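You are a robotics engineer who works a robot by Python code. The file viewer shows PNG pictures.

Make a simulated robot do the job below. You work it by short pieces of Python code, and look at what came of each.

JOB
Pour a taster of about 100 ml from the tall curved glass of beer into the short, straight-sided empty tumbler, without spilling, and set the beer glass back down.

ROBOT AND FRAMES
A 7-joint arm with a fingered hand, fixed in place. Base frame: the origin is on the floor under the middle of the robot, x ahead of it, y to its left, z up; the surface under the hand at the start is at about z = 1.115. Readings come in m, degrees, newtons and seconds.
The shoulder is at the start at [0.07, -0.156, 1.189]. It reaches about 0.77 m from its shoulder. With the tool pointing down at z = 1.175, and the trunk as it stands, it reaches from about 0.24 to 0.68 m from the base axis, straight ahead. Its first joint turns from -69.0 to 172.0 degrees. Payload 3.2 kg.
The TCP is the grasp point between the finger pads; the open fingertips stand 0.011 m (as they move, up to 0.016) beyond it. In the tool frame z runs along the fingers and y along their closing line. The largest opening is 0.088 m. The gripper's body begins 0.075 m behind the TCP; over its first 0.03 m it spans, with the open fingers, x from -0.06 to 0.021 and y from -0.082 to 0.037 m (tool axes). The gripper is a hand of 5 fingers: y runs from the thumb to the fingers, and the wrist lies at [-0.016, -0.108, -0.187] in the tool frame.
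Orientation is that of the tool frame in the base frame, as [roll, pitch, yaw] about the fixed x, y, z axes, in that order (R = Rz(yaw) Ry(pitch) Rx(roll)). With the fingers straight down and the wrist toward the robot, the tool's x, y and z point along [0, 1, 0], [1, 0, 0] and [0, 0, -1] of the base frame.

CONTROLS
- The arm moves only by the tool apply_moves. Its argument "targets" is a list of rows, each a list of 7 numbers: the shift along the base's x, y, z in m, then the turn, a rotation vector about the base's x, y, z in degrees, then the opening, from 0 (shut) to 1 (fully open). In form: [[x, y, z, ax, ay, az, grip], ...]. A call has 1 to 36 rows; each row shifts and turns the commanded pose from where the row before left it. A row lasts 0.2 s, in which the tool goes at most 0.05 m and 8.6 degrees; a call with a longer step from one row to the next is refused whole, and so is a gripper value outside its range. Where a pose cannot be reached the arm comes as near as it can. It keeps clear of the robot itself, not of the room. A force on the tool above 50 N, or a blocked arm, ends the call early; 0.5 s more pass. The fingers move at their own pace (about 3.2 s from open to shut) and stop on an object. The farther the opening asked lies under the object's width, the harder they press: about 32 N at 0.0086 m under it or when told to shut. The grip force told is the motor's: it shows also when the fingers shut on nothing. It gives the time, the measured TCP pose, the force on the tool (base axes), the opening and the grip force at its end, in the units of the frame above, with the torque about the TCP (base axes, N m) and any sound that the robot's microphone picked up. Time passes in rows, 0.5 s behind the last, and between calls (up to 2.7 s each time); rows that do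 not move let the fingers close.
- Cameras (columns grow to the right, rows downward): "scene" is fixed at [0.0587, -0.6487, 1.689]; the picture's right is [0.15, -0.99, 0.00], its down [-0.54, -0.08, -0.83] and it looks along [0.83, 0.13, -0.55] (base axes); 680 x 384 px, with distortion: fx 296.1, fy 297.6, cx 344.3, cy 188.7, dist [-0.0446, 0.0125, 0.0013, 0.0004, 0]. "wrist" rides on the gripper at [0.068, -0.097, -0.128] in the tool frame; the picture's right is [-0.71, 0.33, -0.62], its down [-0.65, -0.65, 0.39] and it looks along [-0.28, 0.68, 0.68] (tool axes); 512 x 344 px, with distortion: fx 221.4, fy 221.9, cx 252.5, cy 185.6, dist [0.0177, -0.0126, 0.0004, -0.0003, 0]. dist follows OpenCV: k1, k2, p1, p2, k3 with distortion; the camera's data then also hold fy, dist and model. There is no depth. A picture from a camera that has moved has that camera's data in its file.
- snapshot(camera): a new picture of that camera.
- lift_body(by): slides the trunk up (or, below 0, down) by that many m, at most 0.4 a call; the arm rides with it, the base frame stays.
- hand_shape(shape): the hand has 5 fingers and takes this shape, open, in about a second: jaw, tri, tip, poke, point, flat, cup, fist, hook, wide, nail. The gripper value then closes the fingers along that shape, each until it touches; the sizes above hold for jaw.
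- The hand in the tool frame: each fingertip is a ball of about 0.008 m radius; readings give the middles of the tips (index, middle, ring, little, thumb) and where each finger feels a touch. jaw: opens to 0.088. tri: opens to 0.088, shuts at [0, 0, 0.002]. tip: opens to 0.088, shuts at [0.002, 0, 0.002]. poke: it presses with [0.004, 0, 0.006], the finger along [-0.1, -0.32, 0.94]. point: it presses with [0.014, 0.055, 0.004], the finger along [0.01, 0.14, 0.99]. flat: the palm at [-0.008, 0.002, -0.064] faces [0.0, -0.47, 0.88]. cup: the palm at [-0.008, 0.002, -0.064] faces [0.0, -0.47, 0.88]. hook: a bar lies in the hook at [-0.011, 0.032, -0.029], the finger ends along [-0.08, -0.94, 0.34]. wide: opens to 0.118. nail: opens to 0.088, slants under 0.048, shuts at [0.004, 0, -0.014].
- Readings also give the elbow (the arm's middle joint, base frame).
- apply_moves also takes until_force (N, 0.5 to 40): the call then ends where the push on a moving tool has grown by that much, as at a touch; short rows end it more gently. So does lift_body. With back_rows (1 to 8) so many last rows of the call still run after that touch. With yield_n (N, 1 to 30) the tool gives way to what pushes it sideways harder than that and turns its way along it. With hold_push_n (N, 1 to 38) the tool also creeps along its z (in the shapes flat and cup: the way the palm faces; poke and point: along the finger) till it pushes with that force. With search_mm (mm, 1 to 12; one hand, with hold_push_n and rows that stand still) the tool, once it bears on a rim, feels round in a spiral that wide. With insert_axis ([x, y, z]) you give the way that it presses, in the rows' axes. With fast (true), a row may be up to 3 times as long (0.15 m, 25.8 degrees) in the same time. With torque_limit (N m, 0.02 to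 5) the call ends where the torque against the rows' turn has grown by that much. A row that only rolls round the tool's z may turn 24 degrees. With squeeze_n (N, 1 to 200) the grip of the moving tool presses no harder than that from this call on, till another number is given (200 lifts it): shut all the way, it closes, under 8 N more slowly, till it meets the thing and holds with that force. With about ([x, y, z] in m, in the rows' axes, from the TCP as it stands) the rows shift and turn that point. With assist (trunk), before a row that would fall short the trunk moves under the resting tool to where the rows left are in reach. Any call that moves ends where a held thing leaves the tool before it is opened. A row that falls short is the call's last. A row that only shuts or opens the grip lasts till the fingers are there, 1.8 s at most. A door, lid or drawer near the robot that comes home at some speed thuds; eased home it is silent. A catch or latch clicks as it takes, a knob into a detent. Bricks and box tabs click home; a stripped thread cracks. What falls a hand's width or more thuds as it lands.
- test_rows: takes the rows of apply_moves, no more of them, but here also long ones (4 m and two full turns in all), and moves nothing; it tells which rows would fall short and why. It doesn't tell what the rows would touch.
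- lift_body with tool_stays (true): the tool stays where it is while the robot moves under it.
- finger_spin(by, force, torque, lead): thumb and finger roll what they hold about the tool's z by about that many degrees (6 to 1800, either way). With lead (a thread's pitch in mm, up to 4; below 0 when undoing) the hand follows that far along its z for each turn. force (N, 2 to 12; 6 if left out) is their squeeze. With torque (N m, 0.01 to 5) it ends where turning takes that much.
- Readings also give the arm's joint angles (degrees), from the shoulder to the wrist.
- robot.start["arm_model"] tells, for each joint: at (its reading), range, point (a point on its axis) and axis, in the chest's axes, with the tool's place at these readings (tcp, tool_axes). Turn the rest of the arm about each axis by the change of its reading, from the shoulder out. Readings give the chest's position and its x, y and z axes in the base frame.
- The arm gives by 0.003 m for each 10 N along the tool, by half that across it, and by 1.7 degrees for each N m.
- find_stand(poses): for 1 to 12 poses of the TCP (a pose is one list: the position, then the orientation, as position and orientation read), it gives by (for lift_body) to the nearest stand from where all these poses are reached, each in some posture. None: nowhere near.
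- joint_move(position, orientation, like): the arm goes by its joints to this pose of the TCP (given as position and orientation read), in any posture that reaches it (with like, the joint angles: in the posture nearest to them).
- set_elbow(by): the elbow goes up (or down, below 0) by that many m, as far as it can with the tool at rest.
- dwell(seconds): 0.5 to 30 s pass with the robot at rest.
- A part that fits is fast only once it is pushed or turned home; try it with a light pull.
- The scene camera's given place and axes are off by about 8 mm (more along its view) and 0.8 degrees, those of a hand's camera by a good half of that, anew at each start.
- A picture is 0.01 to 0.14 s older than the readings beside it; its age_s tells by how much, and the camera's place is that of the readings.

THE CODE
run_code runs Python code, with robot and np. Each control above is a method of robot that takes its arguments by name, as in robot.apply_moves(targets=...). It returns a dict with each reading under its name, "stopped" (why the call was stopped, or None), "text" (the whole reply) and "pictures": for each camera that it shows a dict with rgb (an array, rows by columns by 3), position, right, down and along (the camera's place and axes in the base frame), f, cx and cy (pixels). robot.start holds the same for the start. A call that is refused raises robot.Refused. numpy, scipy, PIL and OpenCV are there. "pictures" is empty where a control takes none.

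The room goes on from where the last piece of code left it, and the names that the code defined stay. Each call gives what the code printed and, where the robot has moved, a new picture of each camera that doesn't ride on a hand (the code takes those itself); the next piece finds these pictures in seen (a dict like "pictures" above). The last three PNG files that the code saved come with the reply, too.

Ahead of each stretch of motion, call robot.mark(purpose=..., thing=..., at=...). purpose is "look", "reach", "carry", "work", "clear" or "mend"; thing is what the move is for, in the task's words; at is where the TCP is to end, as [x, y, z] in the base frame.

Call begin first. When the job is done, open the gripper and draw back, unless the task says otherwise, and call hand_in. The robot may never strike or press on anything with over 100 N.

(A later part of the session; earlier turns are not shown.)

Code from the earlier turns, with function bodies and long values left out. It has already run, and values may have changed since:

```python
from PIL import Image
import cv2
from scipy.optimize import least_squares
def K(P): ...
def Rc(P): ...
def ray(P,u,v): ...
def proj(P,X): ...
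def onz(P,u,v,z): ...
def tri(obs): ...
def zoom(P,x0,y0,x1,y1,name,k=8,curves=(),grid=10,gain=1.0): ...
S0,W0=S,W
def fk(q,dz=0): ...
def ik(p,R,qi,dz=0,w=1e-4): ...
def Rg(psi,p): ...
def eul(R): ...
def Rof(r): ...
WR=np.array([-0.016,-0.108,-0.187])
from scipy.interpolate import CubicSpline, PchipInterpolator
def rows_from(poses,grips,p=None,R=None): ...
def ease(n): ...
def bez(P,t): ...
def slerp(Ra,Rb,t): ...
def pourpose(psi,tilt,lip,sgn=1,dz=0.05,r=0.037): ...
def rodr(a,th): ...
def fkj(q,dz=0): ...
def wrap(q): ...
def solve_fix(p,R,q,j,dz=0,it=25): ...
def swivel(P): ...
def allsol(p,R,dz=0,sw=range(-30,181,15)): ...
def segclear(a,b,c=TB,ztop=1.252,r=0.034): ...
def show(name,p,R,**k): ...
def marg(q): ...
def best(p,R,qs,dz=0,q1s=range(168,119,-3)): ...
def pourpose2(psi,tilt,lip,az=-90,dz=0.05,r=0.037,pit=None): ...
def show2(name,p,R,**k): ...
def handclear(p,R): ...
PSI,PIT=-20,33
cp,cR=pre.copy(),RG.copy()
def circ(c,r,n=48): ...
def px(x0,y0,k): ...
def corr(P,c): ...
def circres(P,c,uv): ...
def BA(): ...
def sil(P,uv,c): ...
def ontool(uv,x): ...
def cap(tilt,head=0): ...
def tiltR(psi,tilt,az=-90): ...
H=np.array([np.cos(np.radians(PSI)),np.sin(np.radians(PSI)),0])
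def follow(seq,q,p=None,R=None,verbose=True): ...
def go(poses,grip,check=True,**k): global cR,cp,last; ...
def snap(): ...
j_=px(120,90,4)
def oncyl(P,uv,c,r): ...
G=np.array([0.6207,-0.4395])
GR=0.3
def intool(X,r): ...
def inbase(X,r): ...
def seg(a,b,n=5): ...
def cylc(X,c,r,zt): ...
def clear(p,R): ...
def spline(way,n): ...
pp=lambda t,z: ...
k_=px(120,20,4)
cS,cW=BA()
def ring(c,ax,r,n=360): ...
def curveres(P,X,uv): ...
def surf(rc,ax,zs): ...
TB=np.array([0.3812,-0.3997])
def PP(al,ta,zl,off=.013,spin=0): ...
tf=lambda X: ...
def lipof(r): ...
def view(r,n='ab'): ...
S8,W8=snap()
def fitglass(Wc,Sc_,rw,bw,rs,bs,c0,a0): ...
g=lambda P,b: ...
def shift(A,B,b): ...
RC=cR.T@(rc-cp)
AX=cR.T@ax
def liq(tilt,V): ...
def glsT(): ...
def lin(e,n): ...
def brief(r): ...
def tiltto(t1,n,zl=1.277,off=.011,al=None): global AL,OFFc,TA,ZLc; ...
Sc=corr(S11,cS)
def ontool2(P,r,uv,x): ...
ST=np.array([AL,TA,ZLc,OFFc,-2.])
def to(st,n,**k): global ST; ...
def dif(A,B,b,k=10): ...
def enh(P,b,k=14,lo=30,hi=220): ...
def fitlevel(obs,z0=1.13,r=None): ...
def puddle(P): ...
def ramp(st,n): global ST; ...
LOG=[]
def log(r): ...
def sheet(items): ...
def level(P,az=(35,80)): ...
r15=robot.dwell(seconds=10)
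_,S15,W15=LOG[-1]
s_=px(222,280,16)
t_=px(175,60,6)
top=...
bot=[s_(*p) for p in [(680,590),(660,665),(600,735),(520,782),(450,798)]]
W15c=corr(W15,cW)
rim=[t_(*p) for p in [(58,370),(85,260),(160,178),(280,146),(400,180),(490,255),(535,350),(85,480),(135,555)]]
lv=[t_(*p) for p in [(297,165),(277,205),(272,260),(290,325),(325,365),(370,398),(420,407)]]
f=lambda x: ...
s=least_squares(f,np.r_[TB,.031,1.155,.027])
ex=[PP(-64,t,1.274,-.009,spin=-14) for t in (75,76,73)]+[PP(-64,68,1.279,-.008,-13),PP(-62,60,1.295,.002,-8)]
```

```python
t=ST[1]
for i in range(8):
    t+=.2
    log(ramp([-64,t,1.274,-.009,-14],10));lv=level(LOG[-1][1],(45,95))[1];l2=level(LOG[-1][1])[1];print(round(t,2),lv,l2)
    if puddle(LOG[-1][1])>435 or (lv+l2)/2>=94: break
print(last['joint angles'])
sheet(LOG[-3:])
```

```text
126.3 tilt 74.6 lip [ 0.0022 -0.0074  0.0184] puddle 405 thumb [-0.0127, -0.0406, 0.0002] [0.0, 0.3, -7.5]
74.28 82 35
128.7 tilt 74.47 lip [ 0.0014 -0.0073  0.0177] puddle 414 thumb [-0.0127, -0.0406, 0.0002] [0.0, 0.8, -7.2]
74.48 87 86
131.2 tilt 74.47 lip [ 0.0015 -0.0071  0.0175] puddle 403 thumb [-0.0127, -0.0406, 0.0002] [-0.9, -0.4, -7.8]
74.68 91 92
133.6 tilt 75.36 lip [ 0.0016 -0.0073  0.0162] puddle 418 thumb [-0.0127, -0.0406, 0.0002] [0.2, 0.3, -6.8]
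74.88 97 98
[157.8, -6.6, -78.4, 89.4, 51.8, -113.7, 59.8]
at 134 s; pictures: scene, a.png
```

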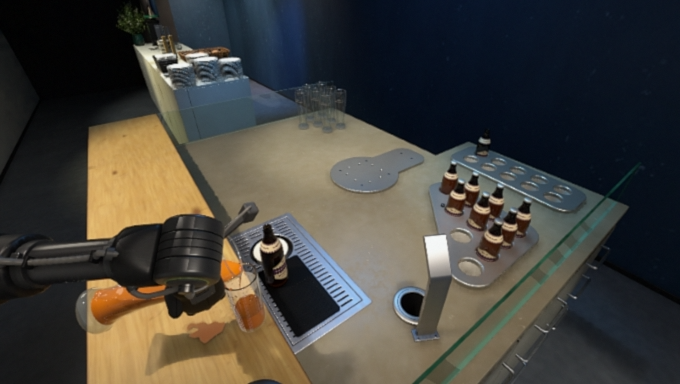

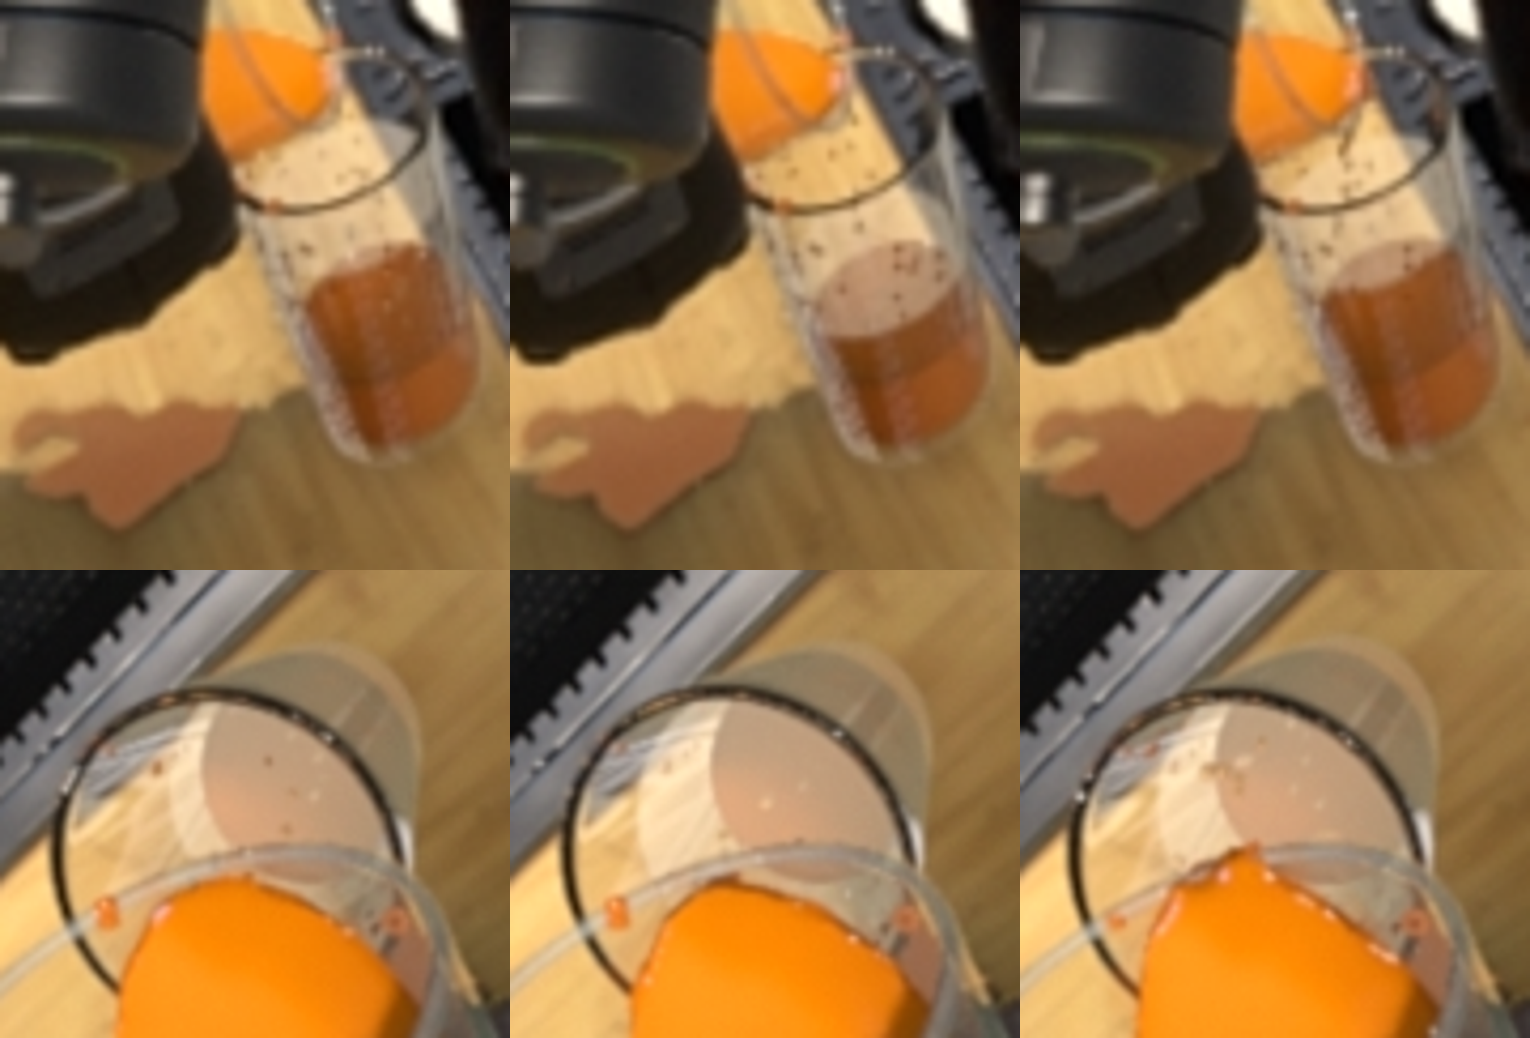

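```python
wp=np.array([ST,[-64,71,1.278,-.008,-14],[-63,65,1.288,-.004,-12],[-60,56,1.305,.004,-7]])
ip=PchipInterpolator(-wp[:,1],wp);sts=[ip(-(wp[0,1]+(wp[-1,1]-wp[0,1])*t)) for t in ease(18)]
path=[PP(*s) for s in sts];print(np.min([clear(*e) for e in path],0))
r16=go(path,GR);ST=wp[-1];log(r16);_,S16,W16=LOG[-1];print(level(S16),level(S16,(45,95)));print(r16['text'])
zoom(S16,170,200,300,350,'a.png',k=7)
zoom(W16,120,20,420,344,'b.png',k=4,grid=20)
```

```text
[0.005 0.002 0.27  0.05 ]
140.8 tilt 56.33 lip [-0.0034  0.0042  0.0464] puddle 271 thumb [-0.0127, -0.0406, 0.0002] [0.4, 0.0, -7.6]
(1.166, 102) (1.1665, 103)
time_s: 140.8
position: [0.3398, -0.3303, 1.2994]
orientation: [-110.4, -18.0, -32.0]
force: [0.4, 0.0, -7.6]
wrist_torque: [-0.46, -0.26, 0.02]
finger_gap: 0.0595
gripper_force: 31.6
shape: wide
fingertips: [[0.0119, 0.0478, -0.0012], [-0.0089, 0.0439, 0.0028], [-0.0267, 0.0433, 0.0], [-0.0447, 0.0349, -0.0133], [-0.0127, -0.0406, 0.0002]]
touch: [[0.0123, 0.0384, -0.018], [-0.0087, 0.04, 0.0034], [-0.0259, 0.039, 0.0034], -, [-0.0106, -0.0368, -0.0029]]
joint angles: [163.4, -16.1, -80.0, 102.0, 53.9, -103.4, 41.6]
elbow: [0.1435, -0.1127, 1.4236]
joints allow a turn about the tool's z of: [30.0, -130.0]
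trunk travel left (down, up): [-0.814, 0.026]
chest position: [-0.0001, -0.0027, 1.1897]
chest axes: [[1.0, 0.0, -0.0007], [0.0, 1.0, 0.0018], [0.0007, -0.0018, 1.0]]
at 141 s; pictures: scene, a.png, b.png
```

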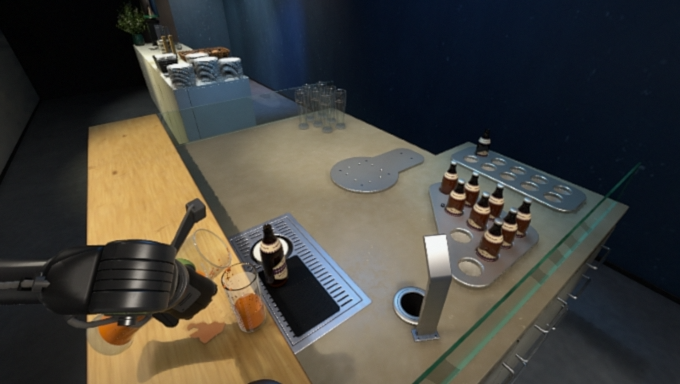

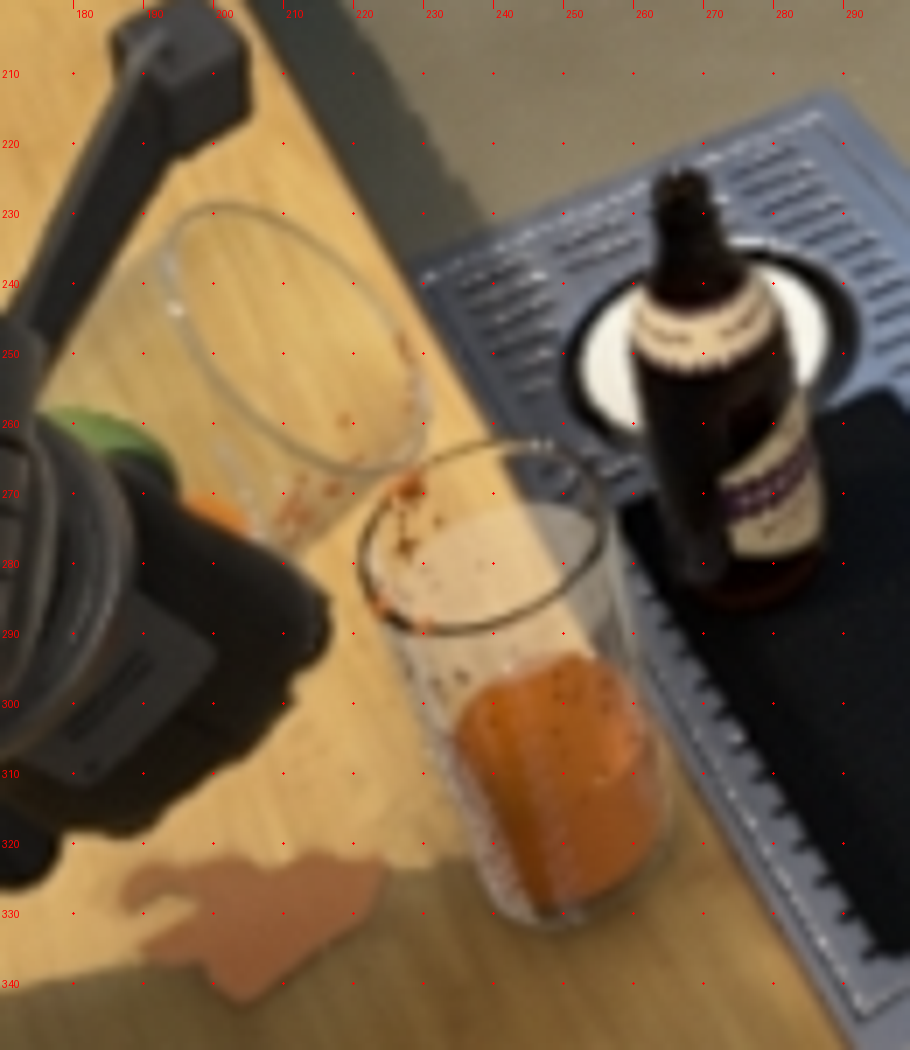

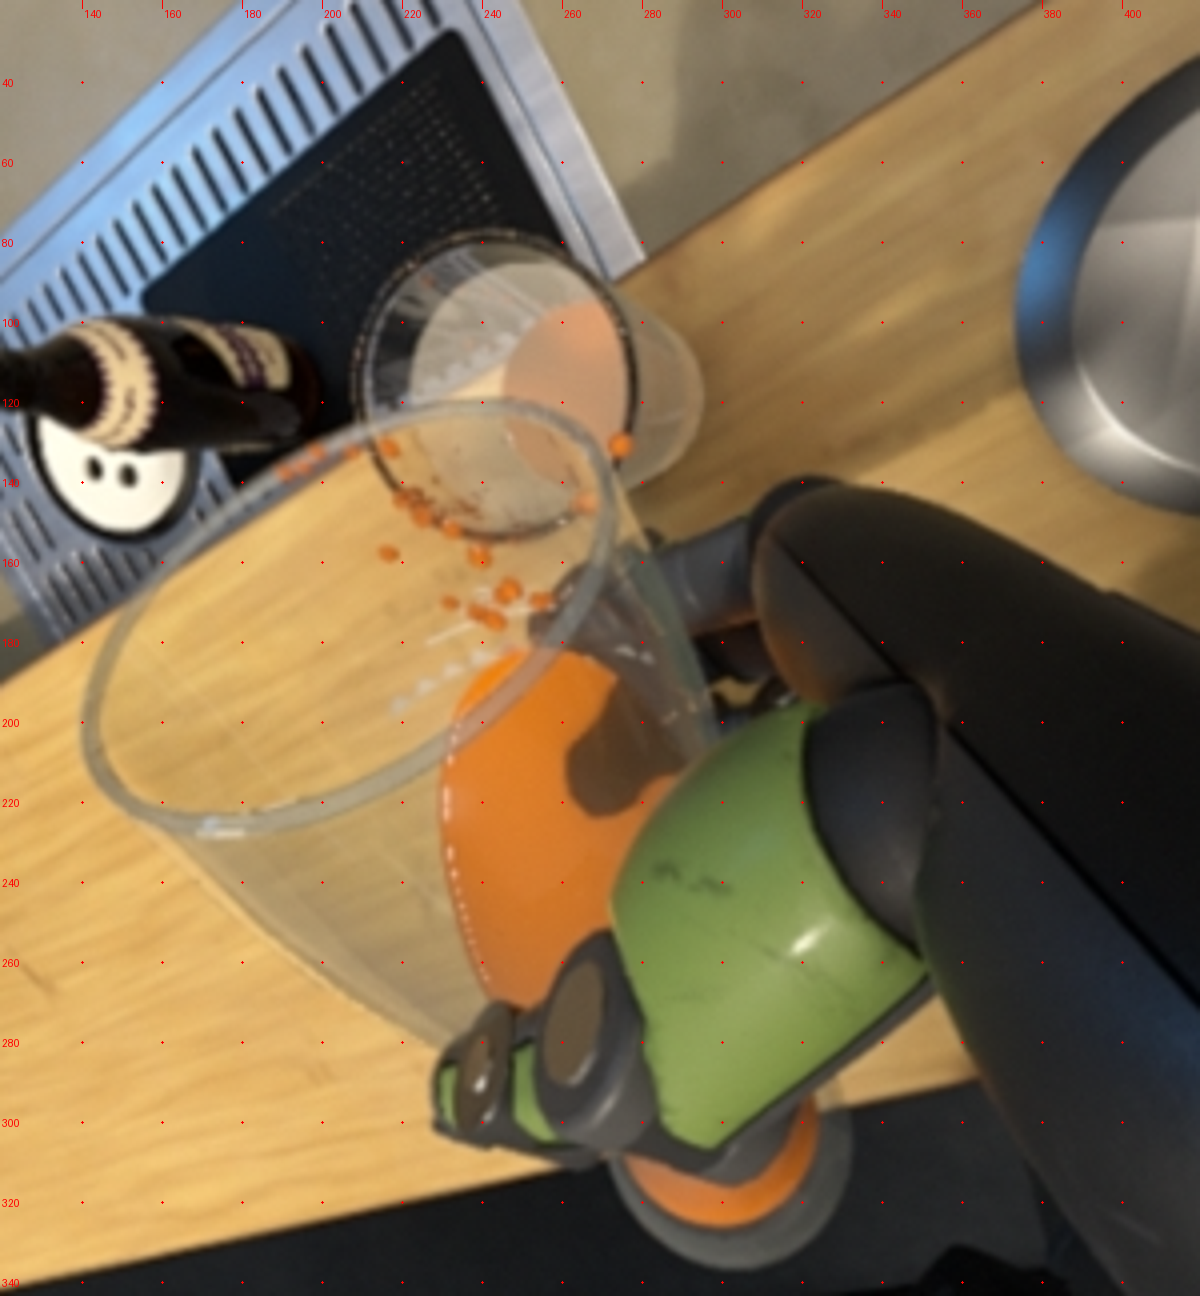

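```python
S17,W17=snap();W17c=corr(W17,cW);L,c,a=lipof(r16);print(level(S17),level(S17,(45,95)))
lw=[k_(*p) for p in [(440,800),(448,725),(475,675),(525,650),(575,653),(615,677),(452,900),(485,990)]]
for zs in np.arange(1.262,1.274,.002): print(round(zs,3),curveres(W17c,surf(c,a,zs),lw).round(1),round(cap(np.degrees(np.arccos(a[2])),zs-(c[2]-.0383*np.sqrt(1-a[2]**2)))))
def upright(psi,AX):
    R=Rg(psi,PIT);a=R@AX;v=np.cross(a,[0,0,1]);return rodr(v/np.linalg.norm(v),np.arccos(a[2]))@R
for psi in (-20,-25,-30,-35):
  for dG in ([0,0],[.012,-.012]):
    R=upright(psi,AX);p=np.r_[G+dG,1.1575]-R@RC;m,q=best(p,R,[122,-17,-44,82,-30,-20,160],0,range(130,80,-2))
    print(psi,dG,p.round(3),'wrist',(p+R@WR).round(3),round(m,1),q.round(0),fkj(q)[2][3].round(3))
```

```text
(1.166, 102) (1.1665, 103)
1.262 [ 8.7 12.2 14.5 13.8 11.8  8.6  6.4  4.7] 264
1.264 [ 6.3  9.1 11.  10.3  8.8  6.1  4.7  3.5] 275
1.266 [4.  6.1 7.4 6.7 5.8 3.9 3.1 2.4] 286
1.268 [1.7 3.1 3.9 3.1 2.9 1.7 1.5 1.3] 298
1.27 [-0.5  0.2  0.4 -0.3  0.2 -0.3 -0.1  0.2] 310
1.272 [-2.6 -2.6 -3.  -3.7 -2.3 -2.1 -1.6 -0.8] 323
1.274 [-4.8 -5.4 -6.4 -7.1 -4.7 -3.8 -3.1 -1.9] 335
-20 [0, 0] [ 0.62  -0.437  1.094] wrist [ 0.491 -0.289  1.184] 4.9 [122. -18. -46.  87. -21.  -9. 158.] [ 0.286 -0.097  1.301]
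-20 [0.012, -0.012] [ 0.632 -0.449  1.094] wrist [ 0.503 -0.301  1.184] 8.3 [120. -15. -47.  81. -18. -10. 154.] [ 0.293 -0.112  1.295]
-25 [0, 0] [ 0.621 -0.437  1.094] wrist [ 0.505 -0.278  1.184] 5.0 [122. -17. -44.  83. -28. -17. 167.] [ 0.287 -0.101  1.3  ]
-25 [0.012, -0.012] [ 0.633 -0.449  1.094] wrist [ 0.517 -0.29   1.184] 7.7 [120. -14. -44.  78. -27. -18. 164.] [ 0.294 -0.116  1.294]
-30 [0, 0] [ 0.621 -0.437  1.094] wrist [ 0.519 -0.269  1.184] 5.1 [120. -17. -44.  79. -25. -24. 167.] [ 0.291 -0.1    1.293]
-30 [0.012, -0.012] [ 0.633 -0.449  1.094] wrist [ 0.531 -0.281  1.184] 7.6 [116. -15. -48.  73. -17. -25. 160.] [ 0.299 -0.109  1.279]
-35 [0, 0] [ 0.621 -0.437  1.094] wrist [ 0.534 -0.261  1.184] 4.6 [116. -18. -48.  74. -16. -31. 164.] [ 0.297 -0.096  1.278]
-35 [0.012, -0.012] [ 0.633 -0.449  1.094] wrist [ 0.546 -0.273  1.184] 8.6 [114. -14. -48.  68. -17. -33. 163.] [ 0.303 -0.114  1.271]
at 141 s; pictures: none, as the robot has not moved
```

```python
GS=G+np.array([.006,-.008])
Rend=upright(-25,AX);pend=np.r_[GS,1.1575]-Rend@RC
def R3(w): return tiltR(w[0],w[1])@rodr(np.array([0,1.,0]),np.radians(w[2]))
inv=lambda R,x0:least_squares(lambda w:cv2.Rodrigues(R3(w)@R.T)[0][:,0],x0).x
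w0=inv(cR,[25,60,0]);w1=inv(Rend,[-25,8,0]);print(w0,w1,cp,pend)
def spline3(way,n,ramp=.2):
    way=np.array(way,float);d=np.diff(way,axis=0);s=np.r_[0,np.cumsum(np.sqrt((d[:,:3]**2).sum(1)+((d[:,3:]*.004)**2).sum(1)))];s/=s[-1]
    t=(np.arange(n)+.5)/n;v=np.minimum(1,np.minimum(t,1-t)/ramp);v=np.sin(v*np.pi/2)**1.5;u=np.cumsum(v)/v.sum()
    return [(w[:3],R3(w[3:])) for w in PchipInterpolator(s,way)(u)]
cands={}
for nm,mid in {
 'A':[[.39,-.325,1.345,30,52,-2],[.48,-.35,1.36,26,36,-2],[.57,-.41,1.375,5,18,-2]],
 'B':[[.39,-.325,1.345,30,52,-2],[.48,-.35,1.36,22,42,-5],[.57,-.41,1.375,-5,28,-6]],
 'C':[[.39,-.325,1.345,30,52,-2],[.48,-.35,1.36,20,48,-8],[.57,-.41,1.37,-12,35,-12]],
 'D':[[.39,-.325,1.345,30,52,-2],[.48,-.35,1.37,28,30,-8],[.57,-.41,1.39,5,8,-12]],
 'E':[[.39,-.325,1.345,28,56,-2],[.49,-.35,1.355,14,50,0],[.585,-.42,1.36,-20,36,0]],
 }.items():
    way=[[*cp,*w0]]+mid+[[*pend[:2],1.335,*w1]];path=spline3(way,32);cands[nm]=path
    down=[(np.r_[pend[:2],z],Rend) for z in (1.27,1.2,1.14,1.094)]
    Q=follow(path+down,r16['joint angles'],verbose=False)
    print(nm,robot.test_rows(targets=rows_from(path+down,GR))['text'].split('\n')[0][:110],np.min([clear(*e) for e in path],0))
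    print('  minJ2',Q[:32,1].min().round(),'step',np.abs(np.diff(Q[:32],axis=0)).max().round(),Q[31].round(),Q[-1].round(),fkj(Q[-1])[2][3].round(3))
```

```text
[  8.02765407  62.72458356 -13.86280199] [-24.67933042   8.31946819   4.40693155] [ 0.3409316  -0.33119849  1.30304836] [ 0.62662493 -0.44533226  1.09385094]
A every row is in reach [0.024 0.007 0.056 0.05 ]
  minJ2 -16.0 step 7.0 [116. -15. -94.  54.  54. -54. 101.] [  69.  -23. -119.   80.   97.  -45.   97.] [ 0.298 -0.081  1.115]
B every row is in reach [0.024 0.007 0.049 0.05 ]
  minJ2 -15.0 step 4.0 [117. -15. -93.  54.  53. -54. 101.] [110. -23. -61.  80.  24. -17. 128.] [ 0.299 -0.081  1.257]
C every row is in reach [0.024 0.007 0.044 0.05 ]
  minJ2 -15.0 step 6.0 [117. -15. -92.  54.  52. -53. 101.] [110. -23. -61.  80.  24. -17. 127.] [ 0.299 -0.081  1.257]
D every row is in reach [0.016 0.007 0.059 0.05 ]
  minJ2 -15.0 step 6.0 [116. -15. -94.  54.  53. -54. 101.] [110. -23. -61.  80.  24. -17. 127.] [ 0.299 -0.081  1.257]
E every row is in reach [0.024 0.007 0.041 0.05 ]
  minJ2 -15.0 step 5.0 [117. -15. -93.  54.  53. -54. 101.] [110. -23. -61.  80.  24. -17. 128.] [ 0.299 -0.081  1.257]
at 141 s; pictures: scene
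```

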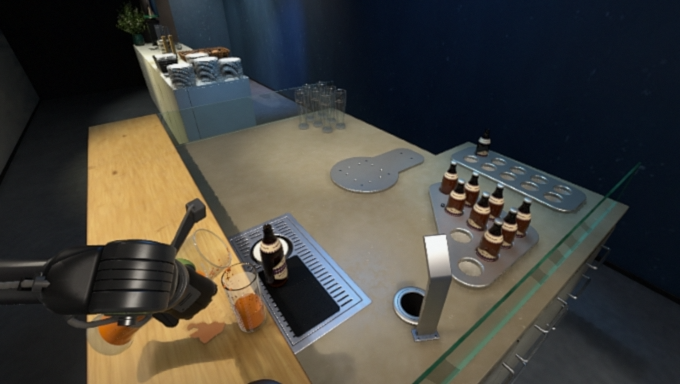

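```python
robot.mark(purpose='carry',thing='tall curved glass of beer',at=[float(x) for x in pend.round(3)])
way=[[*cp,*w0],[.385,-.325,1.345,16,52,-10],[.48,-.35,1.36,14,40,-6],[.57,-.41,1.368,-8,24,-2],[*pend[:2],1.335,*w1]]
path=spline3(way,30,.25)
print(np.min([clear(*e) for e in path],0),[round(np.degrees(np.arccos((b@AX)[2]))) for a,b in path[::3]])
r18=go(path,GR);print(r18['text'])
S18,W18=snap();L,c,a=lipof(r18);cur=[ring(c,a,.0387,36),ring(c-.2447*a,a,.04,36)]
zoom(corr(W18,cW),120,90,420,344,'a.png',k=4,curves=cur,grid=20)
zoom(corr(S18,cS),180,130,350,340,'b.png',k=6,curves=cur)
```

```text
[0.024 0.007 0.049 0.05 ] [56, 53, 46, 39, 33, 27, 21, 14, 6, 1]
time_s: 147.8
position: [0.6236, -0.4458, 1.3327]
orientation: [-162.4, -59.9, -40.1]
force: [-0.3, -0.9, -7.7]
wrist_torque: [0.02, -0.01, -0.01]
finger_gap: 0.0613
gripper_force: 32.2
shape: wide
fingertips: [[0.011, 0.047, -0.0001], [-0.0092, 0.0429, 0.0043], [-0.0274, 0.0431, 0.0], [-0.0447, 0.0349, -0.0133], [-0.0128, -0.0418, 0.0005]]
touch: [[0.0111, 0.0363, -0.0174], [-0.0092, 0.0379, 0.0044], [-0.0269, 0.0378, 0.0031], -, [-0.0112, -0.0369, -0.003]]
joint angles: [117.8, -16.6, -91.5, 56.7, 51.7, -53.2, 100.4]
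elbow: [0.2895, -0.1122, 1.3067]
joints allow a turn about the tool's z of: [20.0, -10.0]
trunk travel left (down, up): [-0.814, 0.026]
chest position: [0.0031, -0.002, 1.189]
chest axes: [[1.0, 0.0, -0.0022], [0.0, 1.0, 0.0022], [0.0022, -0.0022, 1.0]]
at 148 s; pictures: scene, a.png, b.png
```

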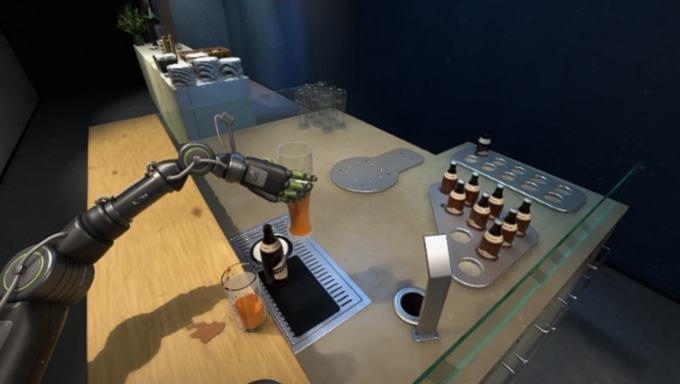

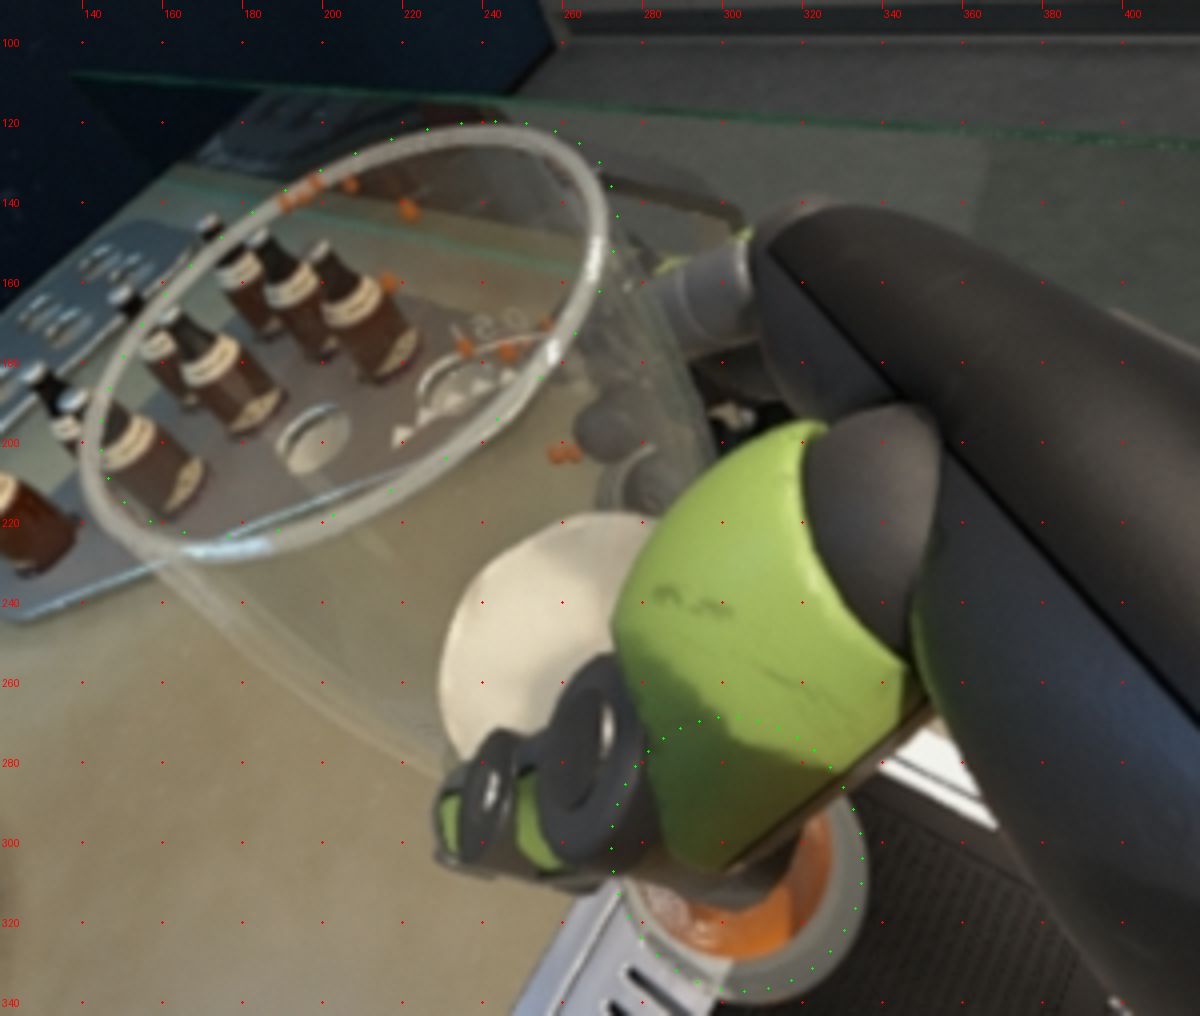

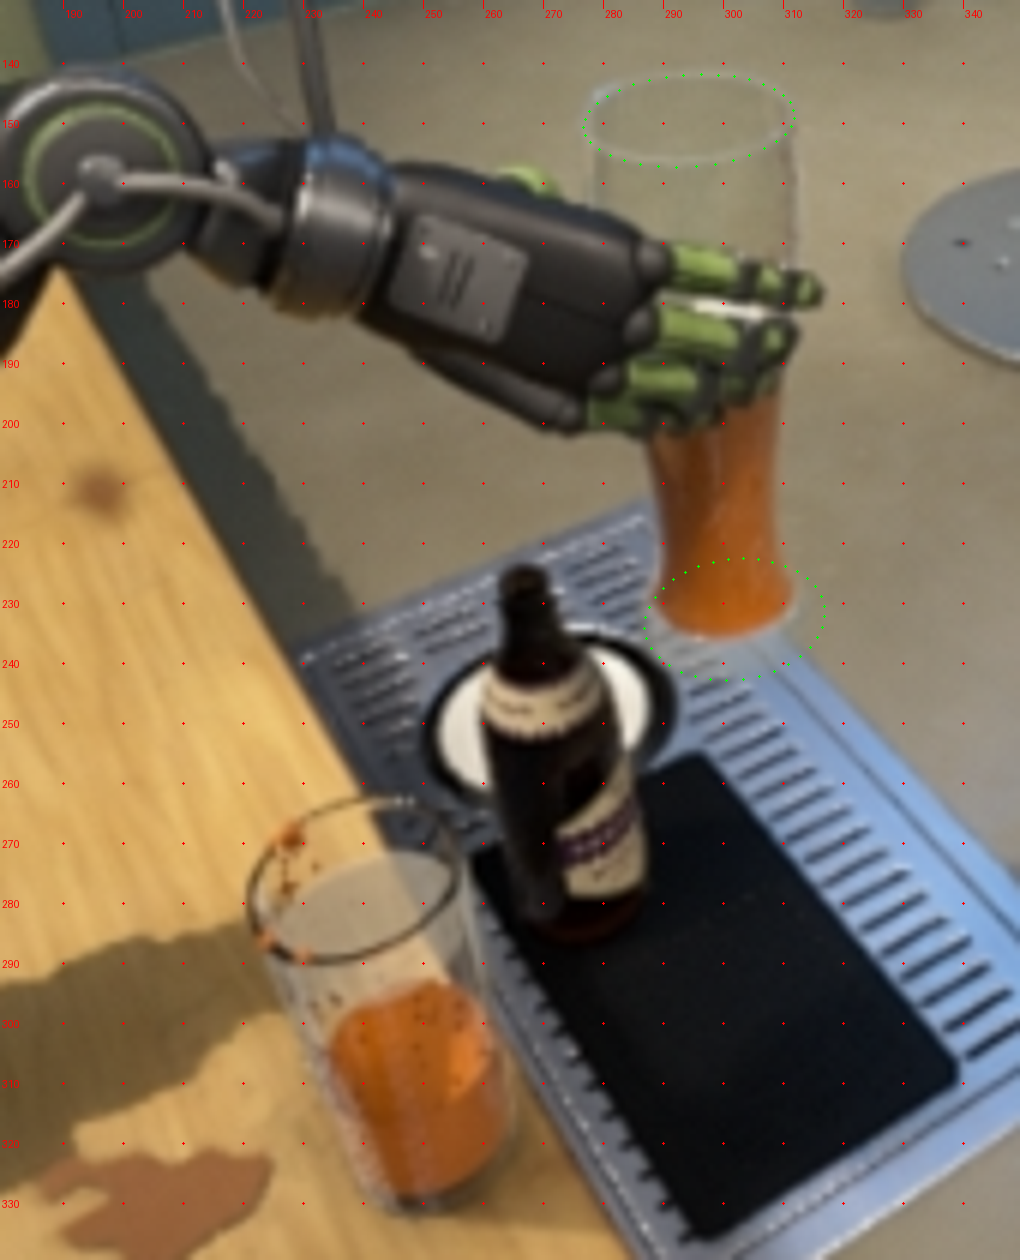

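```python
u_=px(180,130,6)
mat=np.array([onz(Sc,*u_(*p),.909) for p in [(703,750),(963,1080),(712,1240),(470,852)]]);print(mat.round(3),(mat[:,0]-mat[:,1]-(G[0]-G[1]))/1.414)
rw=[j_(*p) for p in [(91,455),(115,380),(180,287),(280,202),(400,147),(490,134),(560,155),(597,215),(590,280),(552,352),(460,447),(360,510),(260,546),(180,548),(115,517)]]
bw=[j_(*p) for p in [(620,890),(645,950),(695,992),(755,1005),(820,982),(860,925),(868,870),(848,800)]]
rs=[u_(*p) for p in [(585,122),(610,92),(690,74),(770,86),(793,115),(760,150),(680,166),(610,154)]]
c2,a2=fitglass(corr(W18,cW),corr(S18,cS),rw,bw,rs,[],c,a)
RC2=intool(c2,r18);AX2=Rof(r18).T@a2;print(RC2,AX2,RC,AX)
R18=Rof(r18)
for q1 in (118,124,130,136,142):
    q,P=solve_fix(cp,cR,np.r_[q1,-14,-91+(q1-118)*2,56,50-(q1-118)*2,-52,105.],0)
    down=[(np.r_[pend[:2]+(G-GS)*min(1,i/6),z],Rend) for i,z in enumerate(np.linspace(1.335,1.094,13))]
    Q=follow(down,q,verbose=False);print(q.round(),P[3].round(3),Q[:,1].min().round(),Q[-1].round(),fkj(Q[-1])[2][3].round(3))
```

```text
[[ 0.766 -0.368  0.909]
 [ 0.572 -0.556  0.909]
 [ 0.473 -0.456  0.909]
 [ 0.671 -0.26   0.909]] [ 0.05199374  0.04784267 -0.09271782 -0.09154831]
[ 0.  -0.6 -0.3  0.3  0.2  0.2 -0.2 -0.3 -0.1 -0.  -0.  -0.   0.2 -0.1
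 -0.3  0.1  0.4  0.2  0.3 -0.3 -0.2  0.1  0.2 -0.2  0.1 -0.1 -0.   0.2
  0.  -0.1 -0.3]
rim centre [ 0.62635998 -0.44807352  1.39525852] tilt 1.4637340885519894 az -55.19493055546908
[ 0.05591579 -0.00858802 -0.02694485] [ 0.87723778 -0.13879977 -0.4595525 ] [ 0.05601045 -0.00729154 -0.02942058] [ 0.86880096 -0.14469242 -0.47354935]
[118. -15. -90.  54.  50. -53. 102.] [ 0.289 -0.117  1.305] -23.0 [115. -23. -55.  83.   8. -15. 140.] [ 0.293 -0.079  1.273]
[124. -15. -79.  54.  37. -50. 106.] [ 0.279 -0.119  1.322] -23.0 [115. -23. -55.  83.   8. -15. 140.] [ 0.293 -0.079  1.273]
[130. -13. -67.  54.  21. -47. 112.] [ 0.268 -0.125  1.339] -23.0 [115. -23. -55.  83.   8. -15. 140.] [ 0.293 -0.079  1.273]
[136.  -9. -54.  54.   4. -46. 120.] [ 0.255 -0.137  1.356] -23.0 [115. -23. -55.  83.   8. -15. 139.] [ 0.293 -0.079  1.273]
[142.  -4. -39.  54. -18. -47. 129.] [ 0.241 -0.156  1.371] -19.0 [120. -19. -48.  83. -17. -16. 158.] [ 0.29  -0.093  1.292]
at 148 s; pictures: none, as the robot has not moved
```

```python
r19=robot.set_elbow(by=0.065);print(r19['joint angles'],r19['elbow'],r19['position'],r19['orientation'],r19['stopped'])
AX=(AX2*2+AX)/3;AX/=np.linalg.norm(AX);RC=RC2;GLS=glsT()
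Rend=upright(-25,AX);pend=np.r_[G,1.1571]-Rend@RC;print(pend,pend+Rend@WR)
e=pend+[0,0,.012]
path=[(np.r_[cp[:2]+(e-cp)[:2]*t,cp[2]+(e[2]-cp[2])*t],slerp(cR,Rend,t)) for t in ease(18)]
Q=follow(path,r19['joint angles'],verbose=False);print(Q[-1].round(),min(fkj(q)[2][3][2] for q in Q),np.min([clear(*x) for x in path],0))
assert r19['elbow'][2]>1.345
r20=go(path,GR);print(r20['text'])
S20,W20=snap();L,c,a=lipof(r20);cur=[ring(c,a,.0387,36),ring(c-.2447*a,a,.04,36)];print(c,a)
zoom(corr(S20,cS),180,180,350,340,'b.png',k=6,curves=cur)
```

```text
[138.0, -10.0, -51.5, 56.6, 1.1, -45.4, 121.0] [0.246, -0.1332, 1.3604] [0.6235, -0.4456, 1.3331] [-162.5, -60.0, -40.1] None
[ 0.61859557 -0.43828344  1.09448654] [ 0.50191934 -0.27851006  1.18250998]
[117. -23. -54.  84.   5. -15. 141.] 1.2815651310710725 [0.169 0.107 0.034 0.121]
time_s: 153.2
position: [0.615, -0.437, 1.1037]
orientation: [-163.1, -60.6, -39.4]
force: [-0.1, -1.2, -7.3]
wrist_torque: [-0.01, 0.03, -0.02]
finger_gap: 0.0614
gripper_force: 31.9
shape: wide
fingertips: [[0.011, 0.047, -0.0001], [-0.0093, 0.0429, 0.0032], [-0.0275, 0.0423, 0.0], [-0.0447, 0.0349, -0.0133], [-0.0113, -0.042, 0.0008]]
touch: [[0.012, 0.0369, -0.0164], [-0.0089, 0.0381, 0.0029], [-0.0268, 0.0377, 0.0035], -, [-0.0109, -0.0386, -0.0027]]
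joint angles: [120.2, -22.3, -50.4, 85.9, -6.9, -14.6, 150.2]
elbow: [0.2862, -0.0828, 1.2917]
joints allow a turn about the tool's z of: [140.0, 0.0]
trunk travel left (down, up): [-0.814, 0.026]
chest position: [0.0033, -0.001, 1.1873]
chest axes: [[1.0, 0.0, -0.0022], [0.0, 1.0, 0.002], [0.0022, -0.002, 1.0]]
[ 0.6174178  -0.4384888   1.16629626] [ 0.00496422 -0.00441974  0.99997791]
at 153 s; pictures: scene, b.png
```

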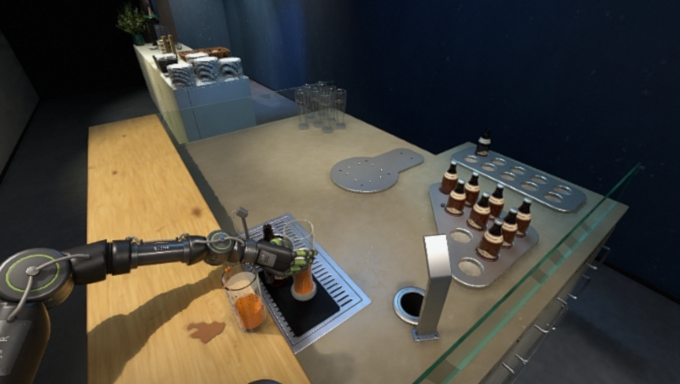

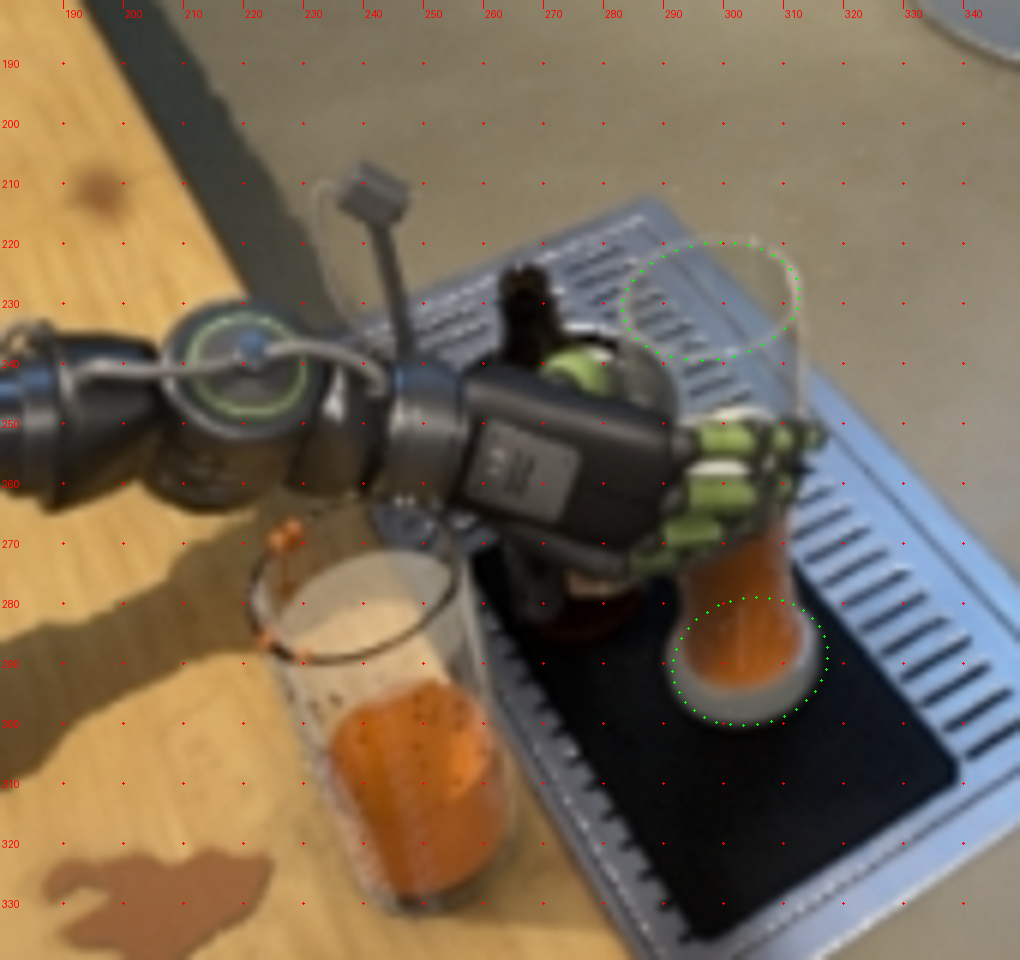

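```python
path=[(cp+np.array([0.002*min(1,i/4),-0.001*min(1,i/4),-0.0016*i]),cR) for i in range(1,10)]
r21=go(path,GR,until_force=4.0);print(r21['text'])
```

```text
STOPPED stopped in row 9: the force on the tool changed by as much as was asked; the commanded pose now lies on the row's line, as far along as the tool got
time_s: 155.8
position: [0.6175, -0.4366, 1.0922]
orientation: [-163.1, -60.6, -39.4]
force: [0.3, -0.3, -4.2]
wrist_torque: [-0.06, -0.01, -0.05]
finger_gap: 0.0609
gripper_force: 32.4
shape: wide
fingertips: [[0.011, 0.047, -0.0001], [-0.0093, 0.0429, 0.0032], [-0.028, 0.0425, -0.0002], [-0.0447, 0.0349, -0.0133], [-0.0128, -0.0423, 0.001]]
touch: [[0.0119, 0.0369, -0.0183], [-0.0086, 0.0384, 0.0031], [-0.027, 0.0374, 0.0024], -, [-0.011, -0.0367, -0.0029]]
joint angles: [117.8, -22.4, -51.2, 85.1, -6.2, -14.1, 151.2]
elbow: [0.2864, -0.081, 1.2844]
joints allow a turn about the tool's z of: [150.0, 0.0]
trunk travel left (down, up): [-0.813, 0.027]
chest position: [0.0014, -0.0018, 1.1875]
chest axes: [[1.0, 0.0, -0.0017], [0.0, 1.0, 0.0016], [0.0017, -0.0016, 1.0]]
stopped in row 9: the force on the tool changed by as much as was asked; the commanded pose now lies on the row's line, as far along as the tool got
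at 156 s; pictures: scene
```

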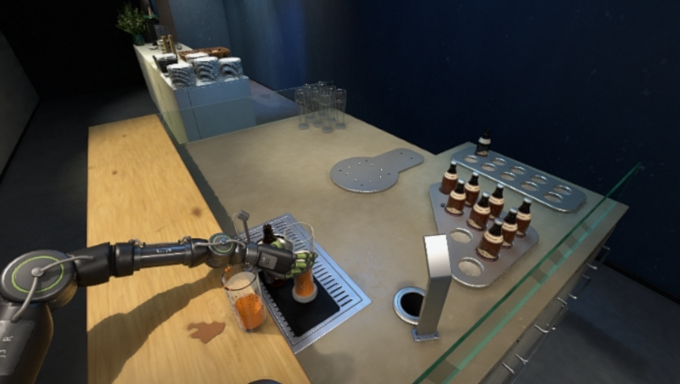

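```python
endp=np.array([0.575,-0.43,1.29])
robot.mark(purpose='clear',thing='tall curved glass of beer',at=endp.tolist())
p_=cp-[0,0,.0012]
r22=go([(p_,cR)]*8,[.5,.58,.64,.70,.77,.85,.92,.92],check=False);print(r22['text'])
S22,W22=snap()
path=[(bez([cp,cp-0.025*H+[0,-.003,.02],cp-0.025*H+[0,-.004,.11],endp],t),cR) for t in ease(14)]
print(robot.test_rows(targets=rows_from(path,.92))['text'].split('\n')[0]);print(follow(path,r22['joint angles'],verbose=False)[[3,6,9,13]].round())
zoom(corr(W22,cW),120,90,420,344,'a.png',k=4,curves=[circ(np.r_[G,1.1571],.0387),circ(np.r_[G,.912],.04)],grid=20)
```

```text
time_s: 159.4
position: [0.6186, -0.4374, 1.0904]
orientation: [-162.8, -60.7, -39.6]
force: [0.5, 0.2, 0.3]
mean force: [-0.18, 0.03, 0.06]
wrist_torque: [0.01, 0.0, -0.01]
finger_gap: 0.1078
gripper_force: 0.1
shape: wide
fingertips: [[0.0093, 0.0597, -0.0067], [-0.0099, 0.0624, -0.0016], [-0.0264, 0.0587, -0.0046], [-0.0479, 0.0558, -0.0269], [-0.0001, -0.0626, -0.0029]]
joint angles: [117.2, -22.0, -51.4, 84.4, -6.1, -14.2, 151.3]
elbow: [0.2874, -0.0823, 1.2803]
joints allow a turn about the tool's z of: [150.0, 0.0]
trunk travel left (down, up): [-0.813, 0.027]
chest position: [0.0013, -0.0015, 1.1882]
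chest axes: [[1.0, 0.0, -0.0011], [0.0, 1.0, 0.0012], [0.0011, -0.0012, 1.0]]
every row is in reach
[[122. -23. -49.  88.  -8. -14. 150.]
 [133. -22. -46.  91. -11. -18. 145.]
 [144. -20. -43.  88. -12. -25. 137.]
 [150. -18. -42.  84. -13. -31. 131.]]
at 159 s; pictures: scene, a.png
```

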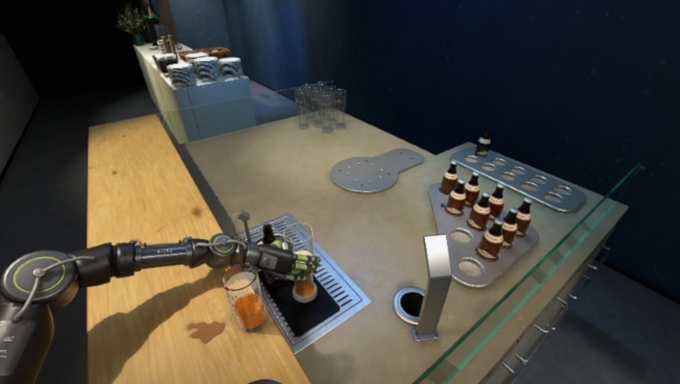

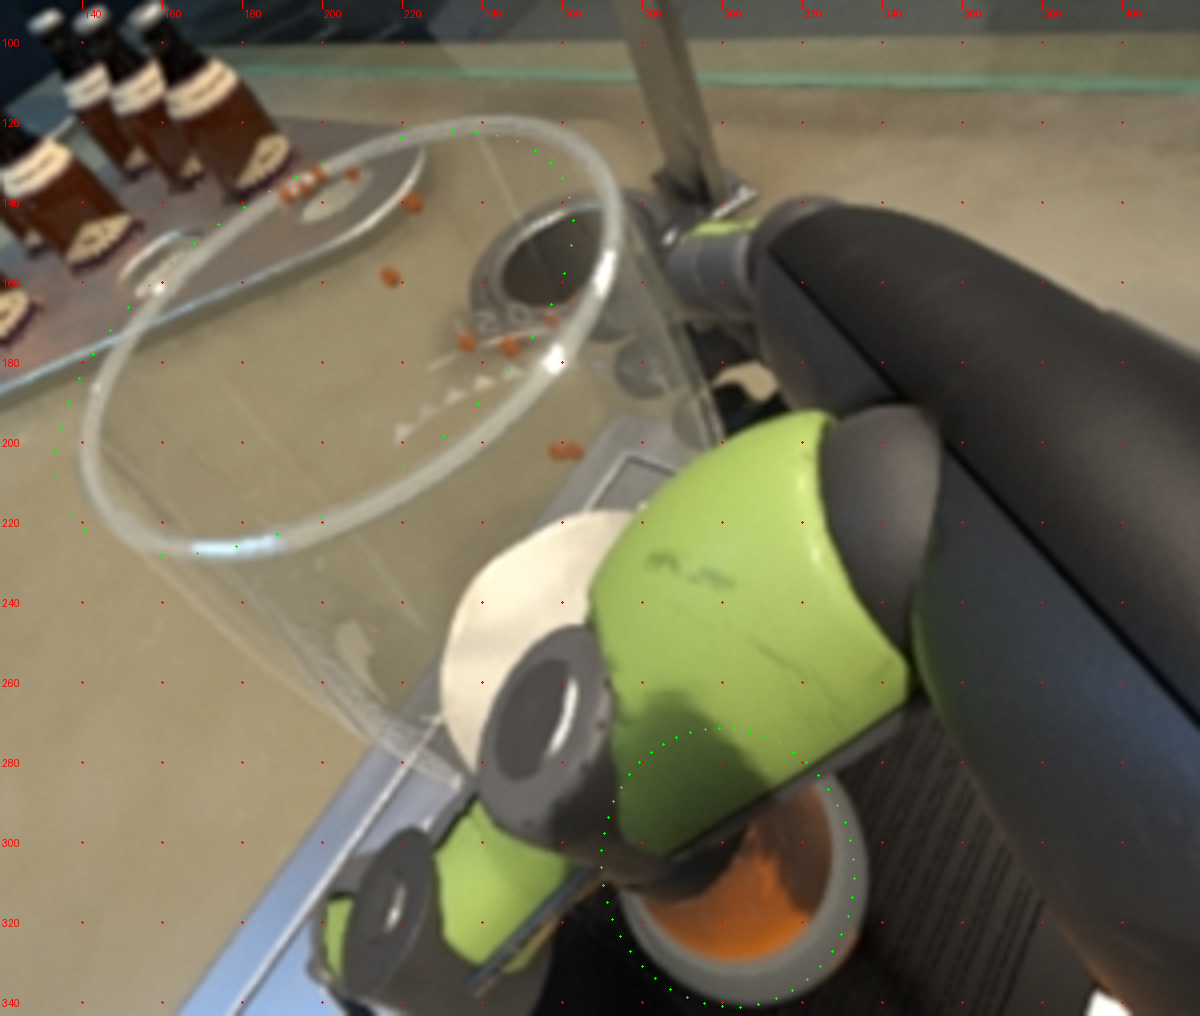

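```python
r23=go(path,[.92]*9+[.94,.96,.98,1,1]);print(r23['text'])
r23=robot.dwell(seconds=2)
S23,W23=snap();print(level(S23),level(S23,(45,95)))
zoom(S0,175,205,345,360,'a.png',k=5,grid=0);A=np.array(Image.open('a.png'))
zoom(S23,175,205,345,360,'a.png',k=5,grid=0);B=np.array(Image.open('a.png'))
Image.fromarray(np.hstack([A,B])).save('a.png')
Image.fromarray(W23['rgb']).resize((1024,688),Image.LANCZOS).save('b.png')
```

```text
time_s: 163.0
position: [0.5753, -0.4316, 1.2903]
orientation: [-162.8, -60.7, -39.6]
force: [0.8, -0.2, -0.7]
wrist_torque: [0.0, 0.01, -0.02]
finger_gap: 0.1174
gripper_force: 0.0
shape: wide
fingertips: [[0.0095, 0.0655, -0.0103], [-0.0088, 0.0668, -0.006], [-0.0282, 0.0658, -0.0111], [-0.0488, 0.0593, -0.029], [-0.0018, -0.0683, -0.0038]]
joint angles: [153.9, -13.2, -35.8, 84.0, -26.3, -33.3, 139.8]
elbow: [0.1973, -0.1166, 1.3997]
joints allow a turn about the tool's z of: [90.0, -10.0]
trunk travel left (down, up): [-0.813, 0.027]
chest position: [0.0009, -0.0022, 1.187]
chest axes: [[1.0, 0.0, -0.0006], [0.0, 1.0, 0.0014], [0.0006, -0.0014, 1.0]]
(1.1625, 93) (1.1635, 96)
at 165 s; pictures: scene, a.png, b.png
```

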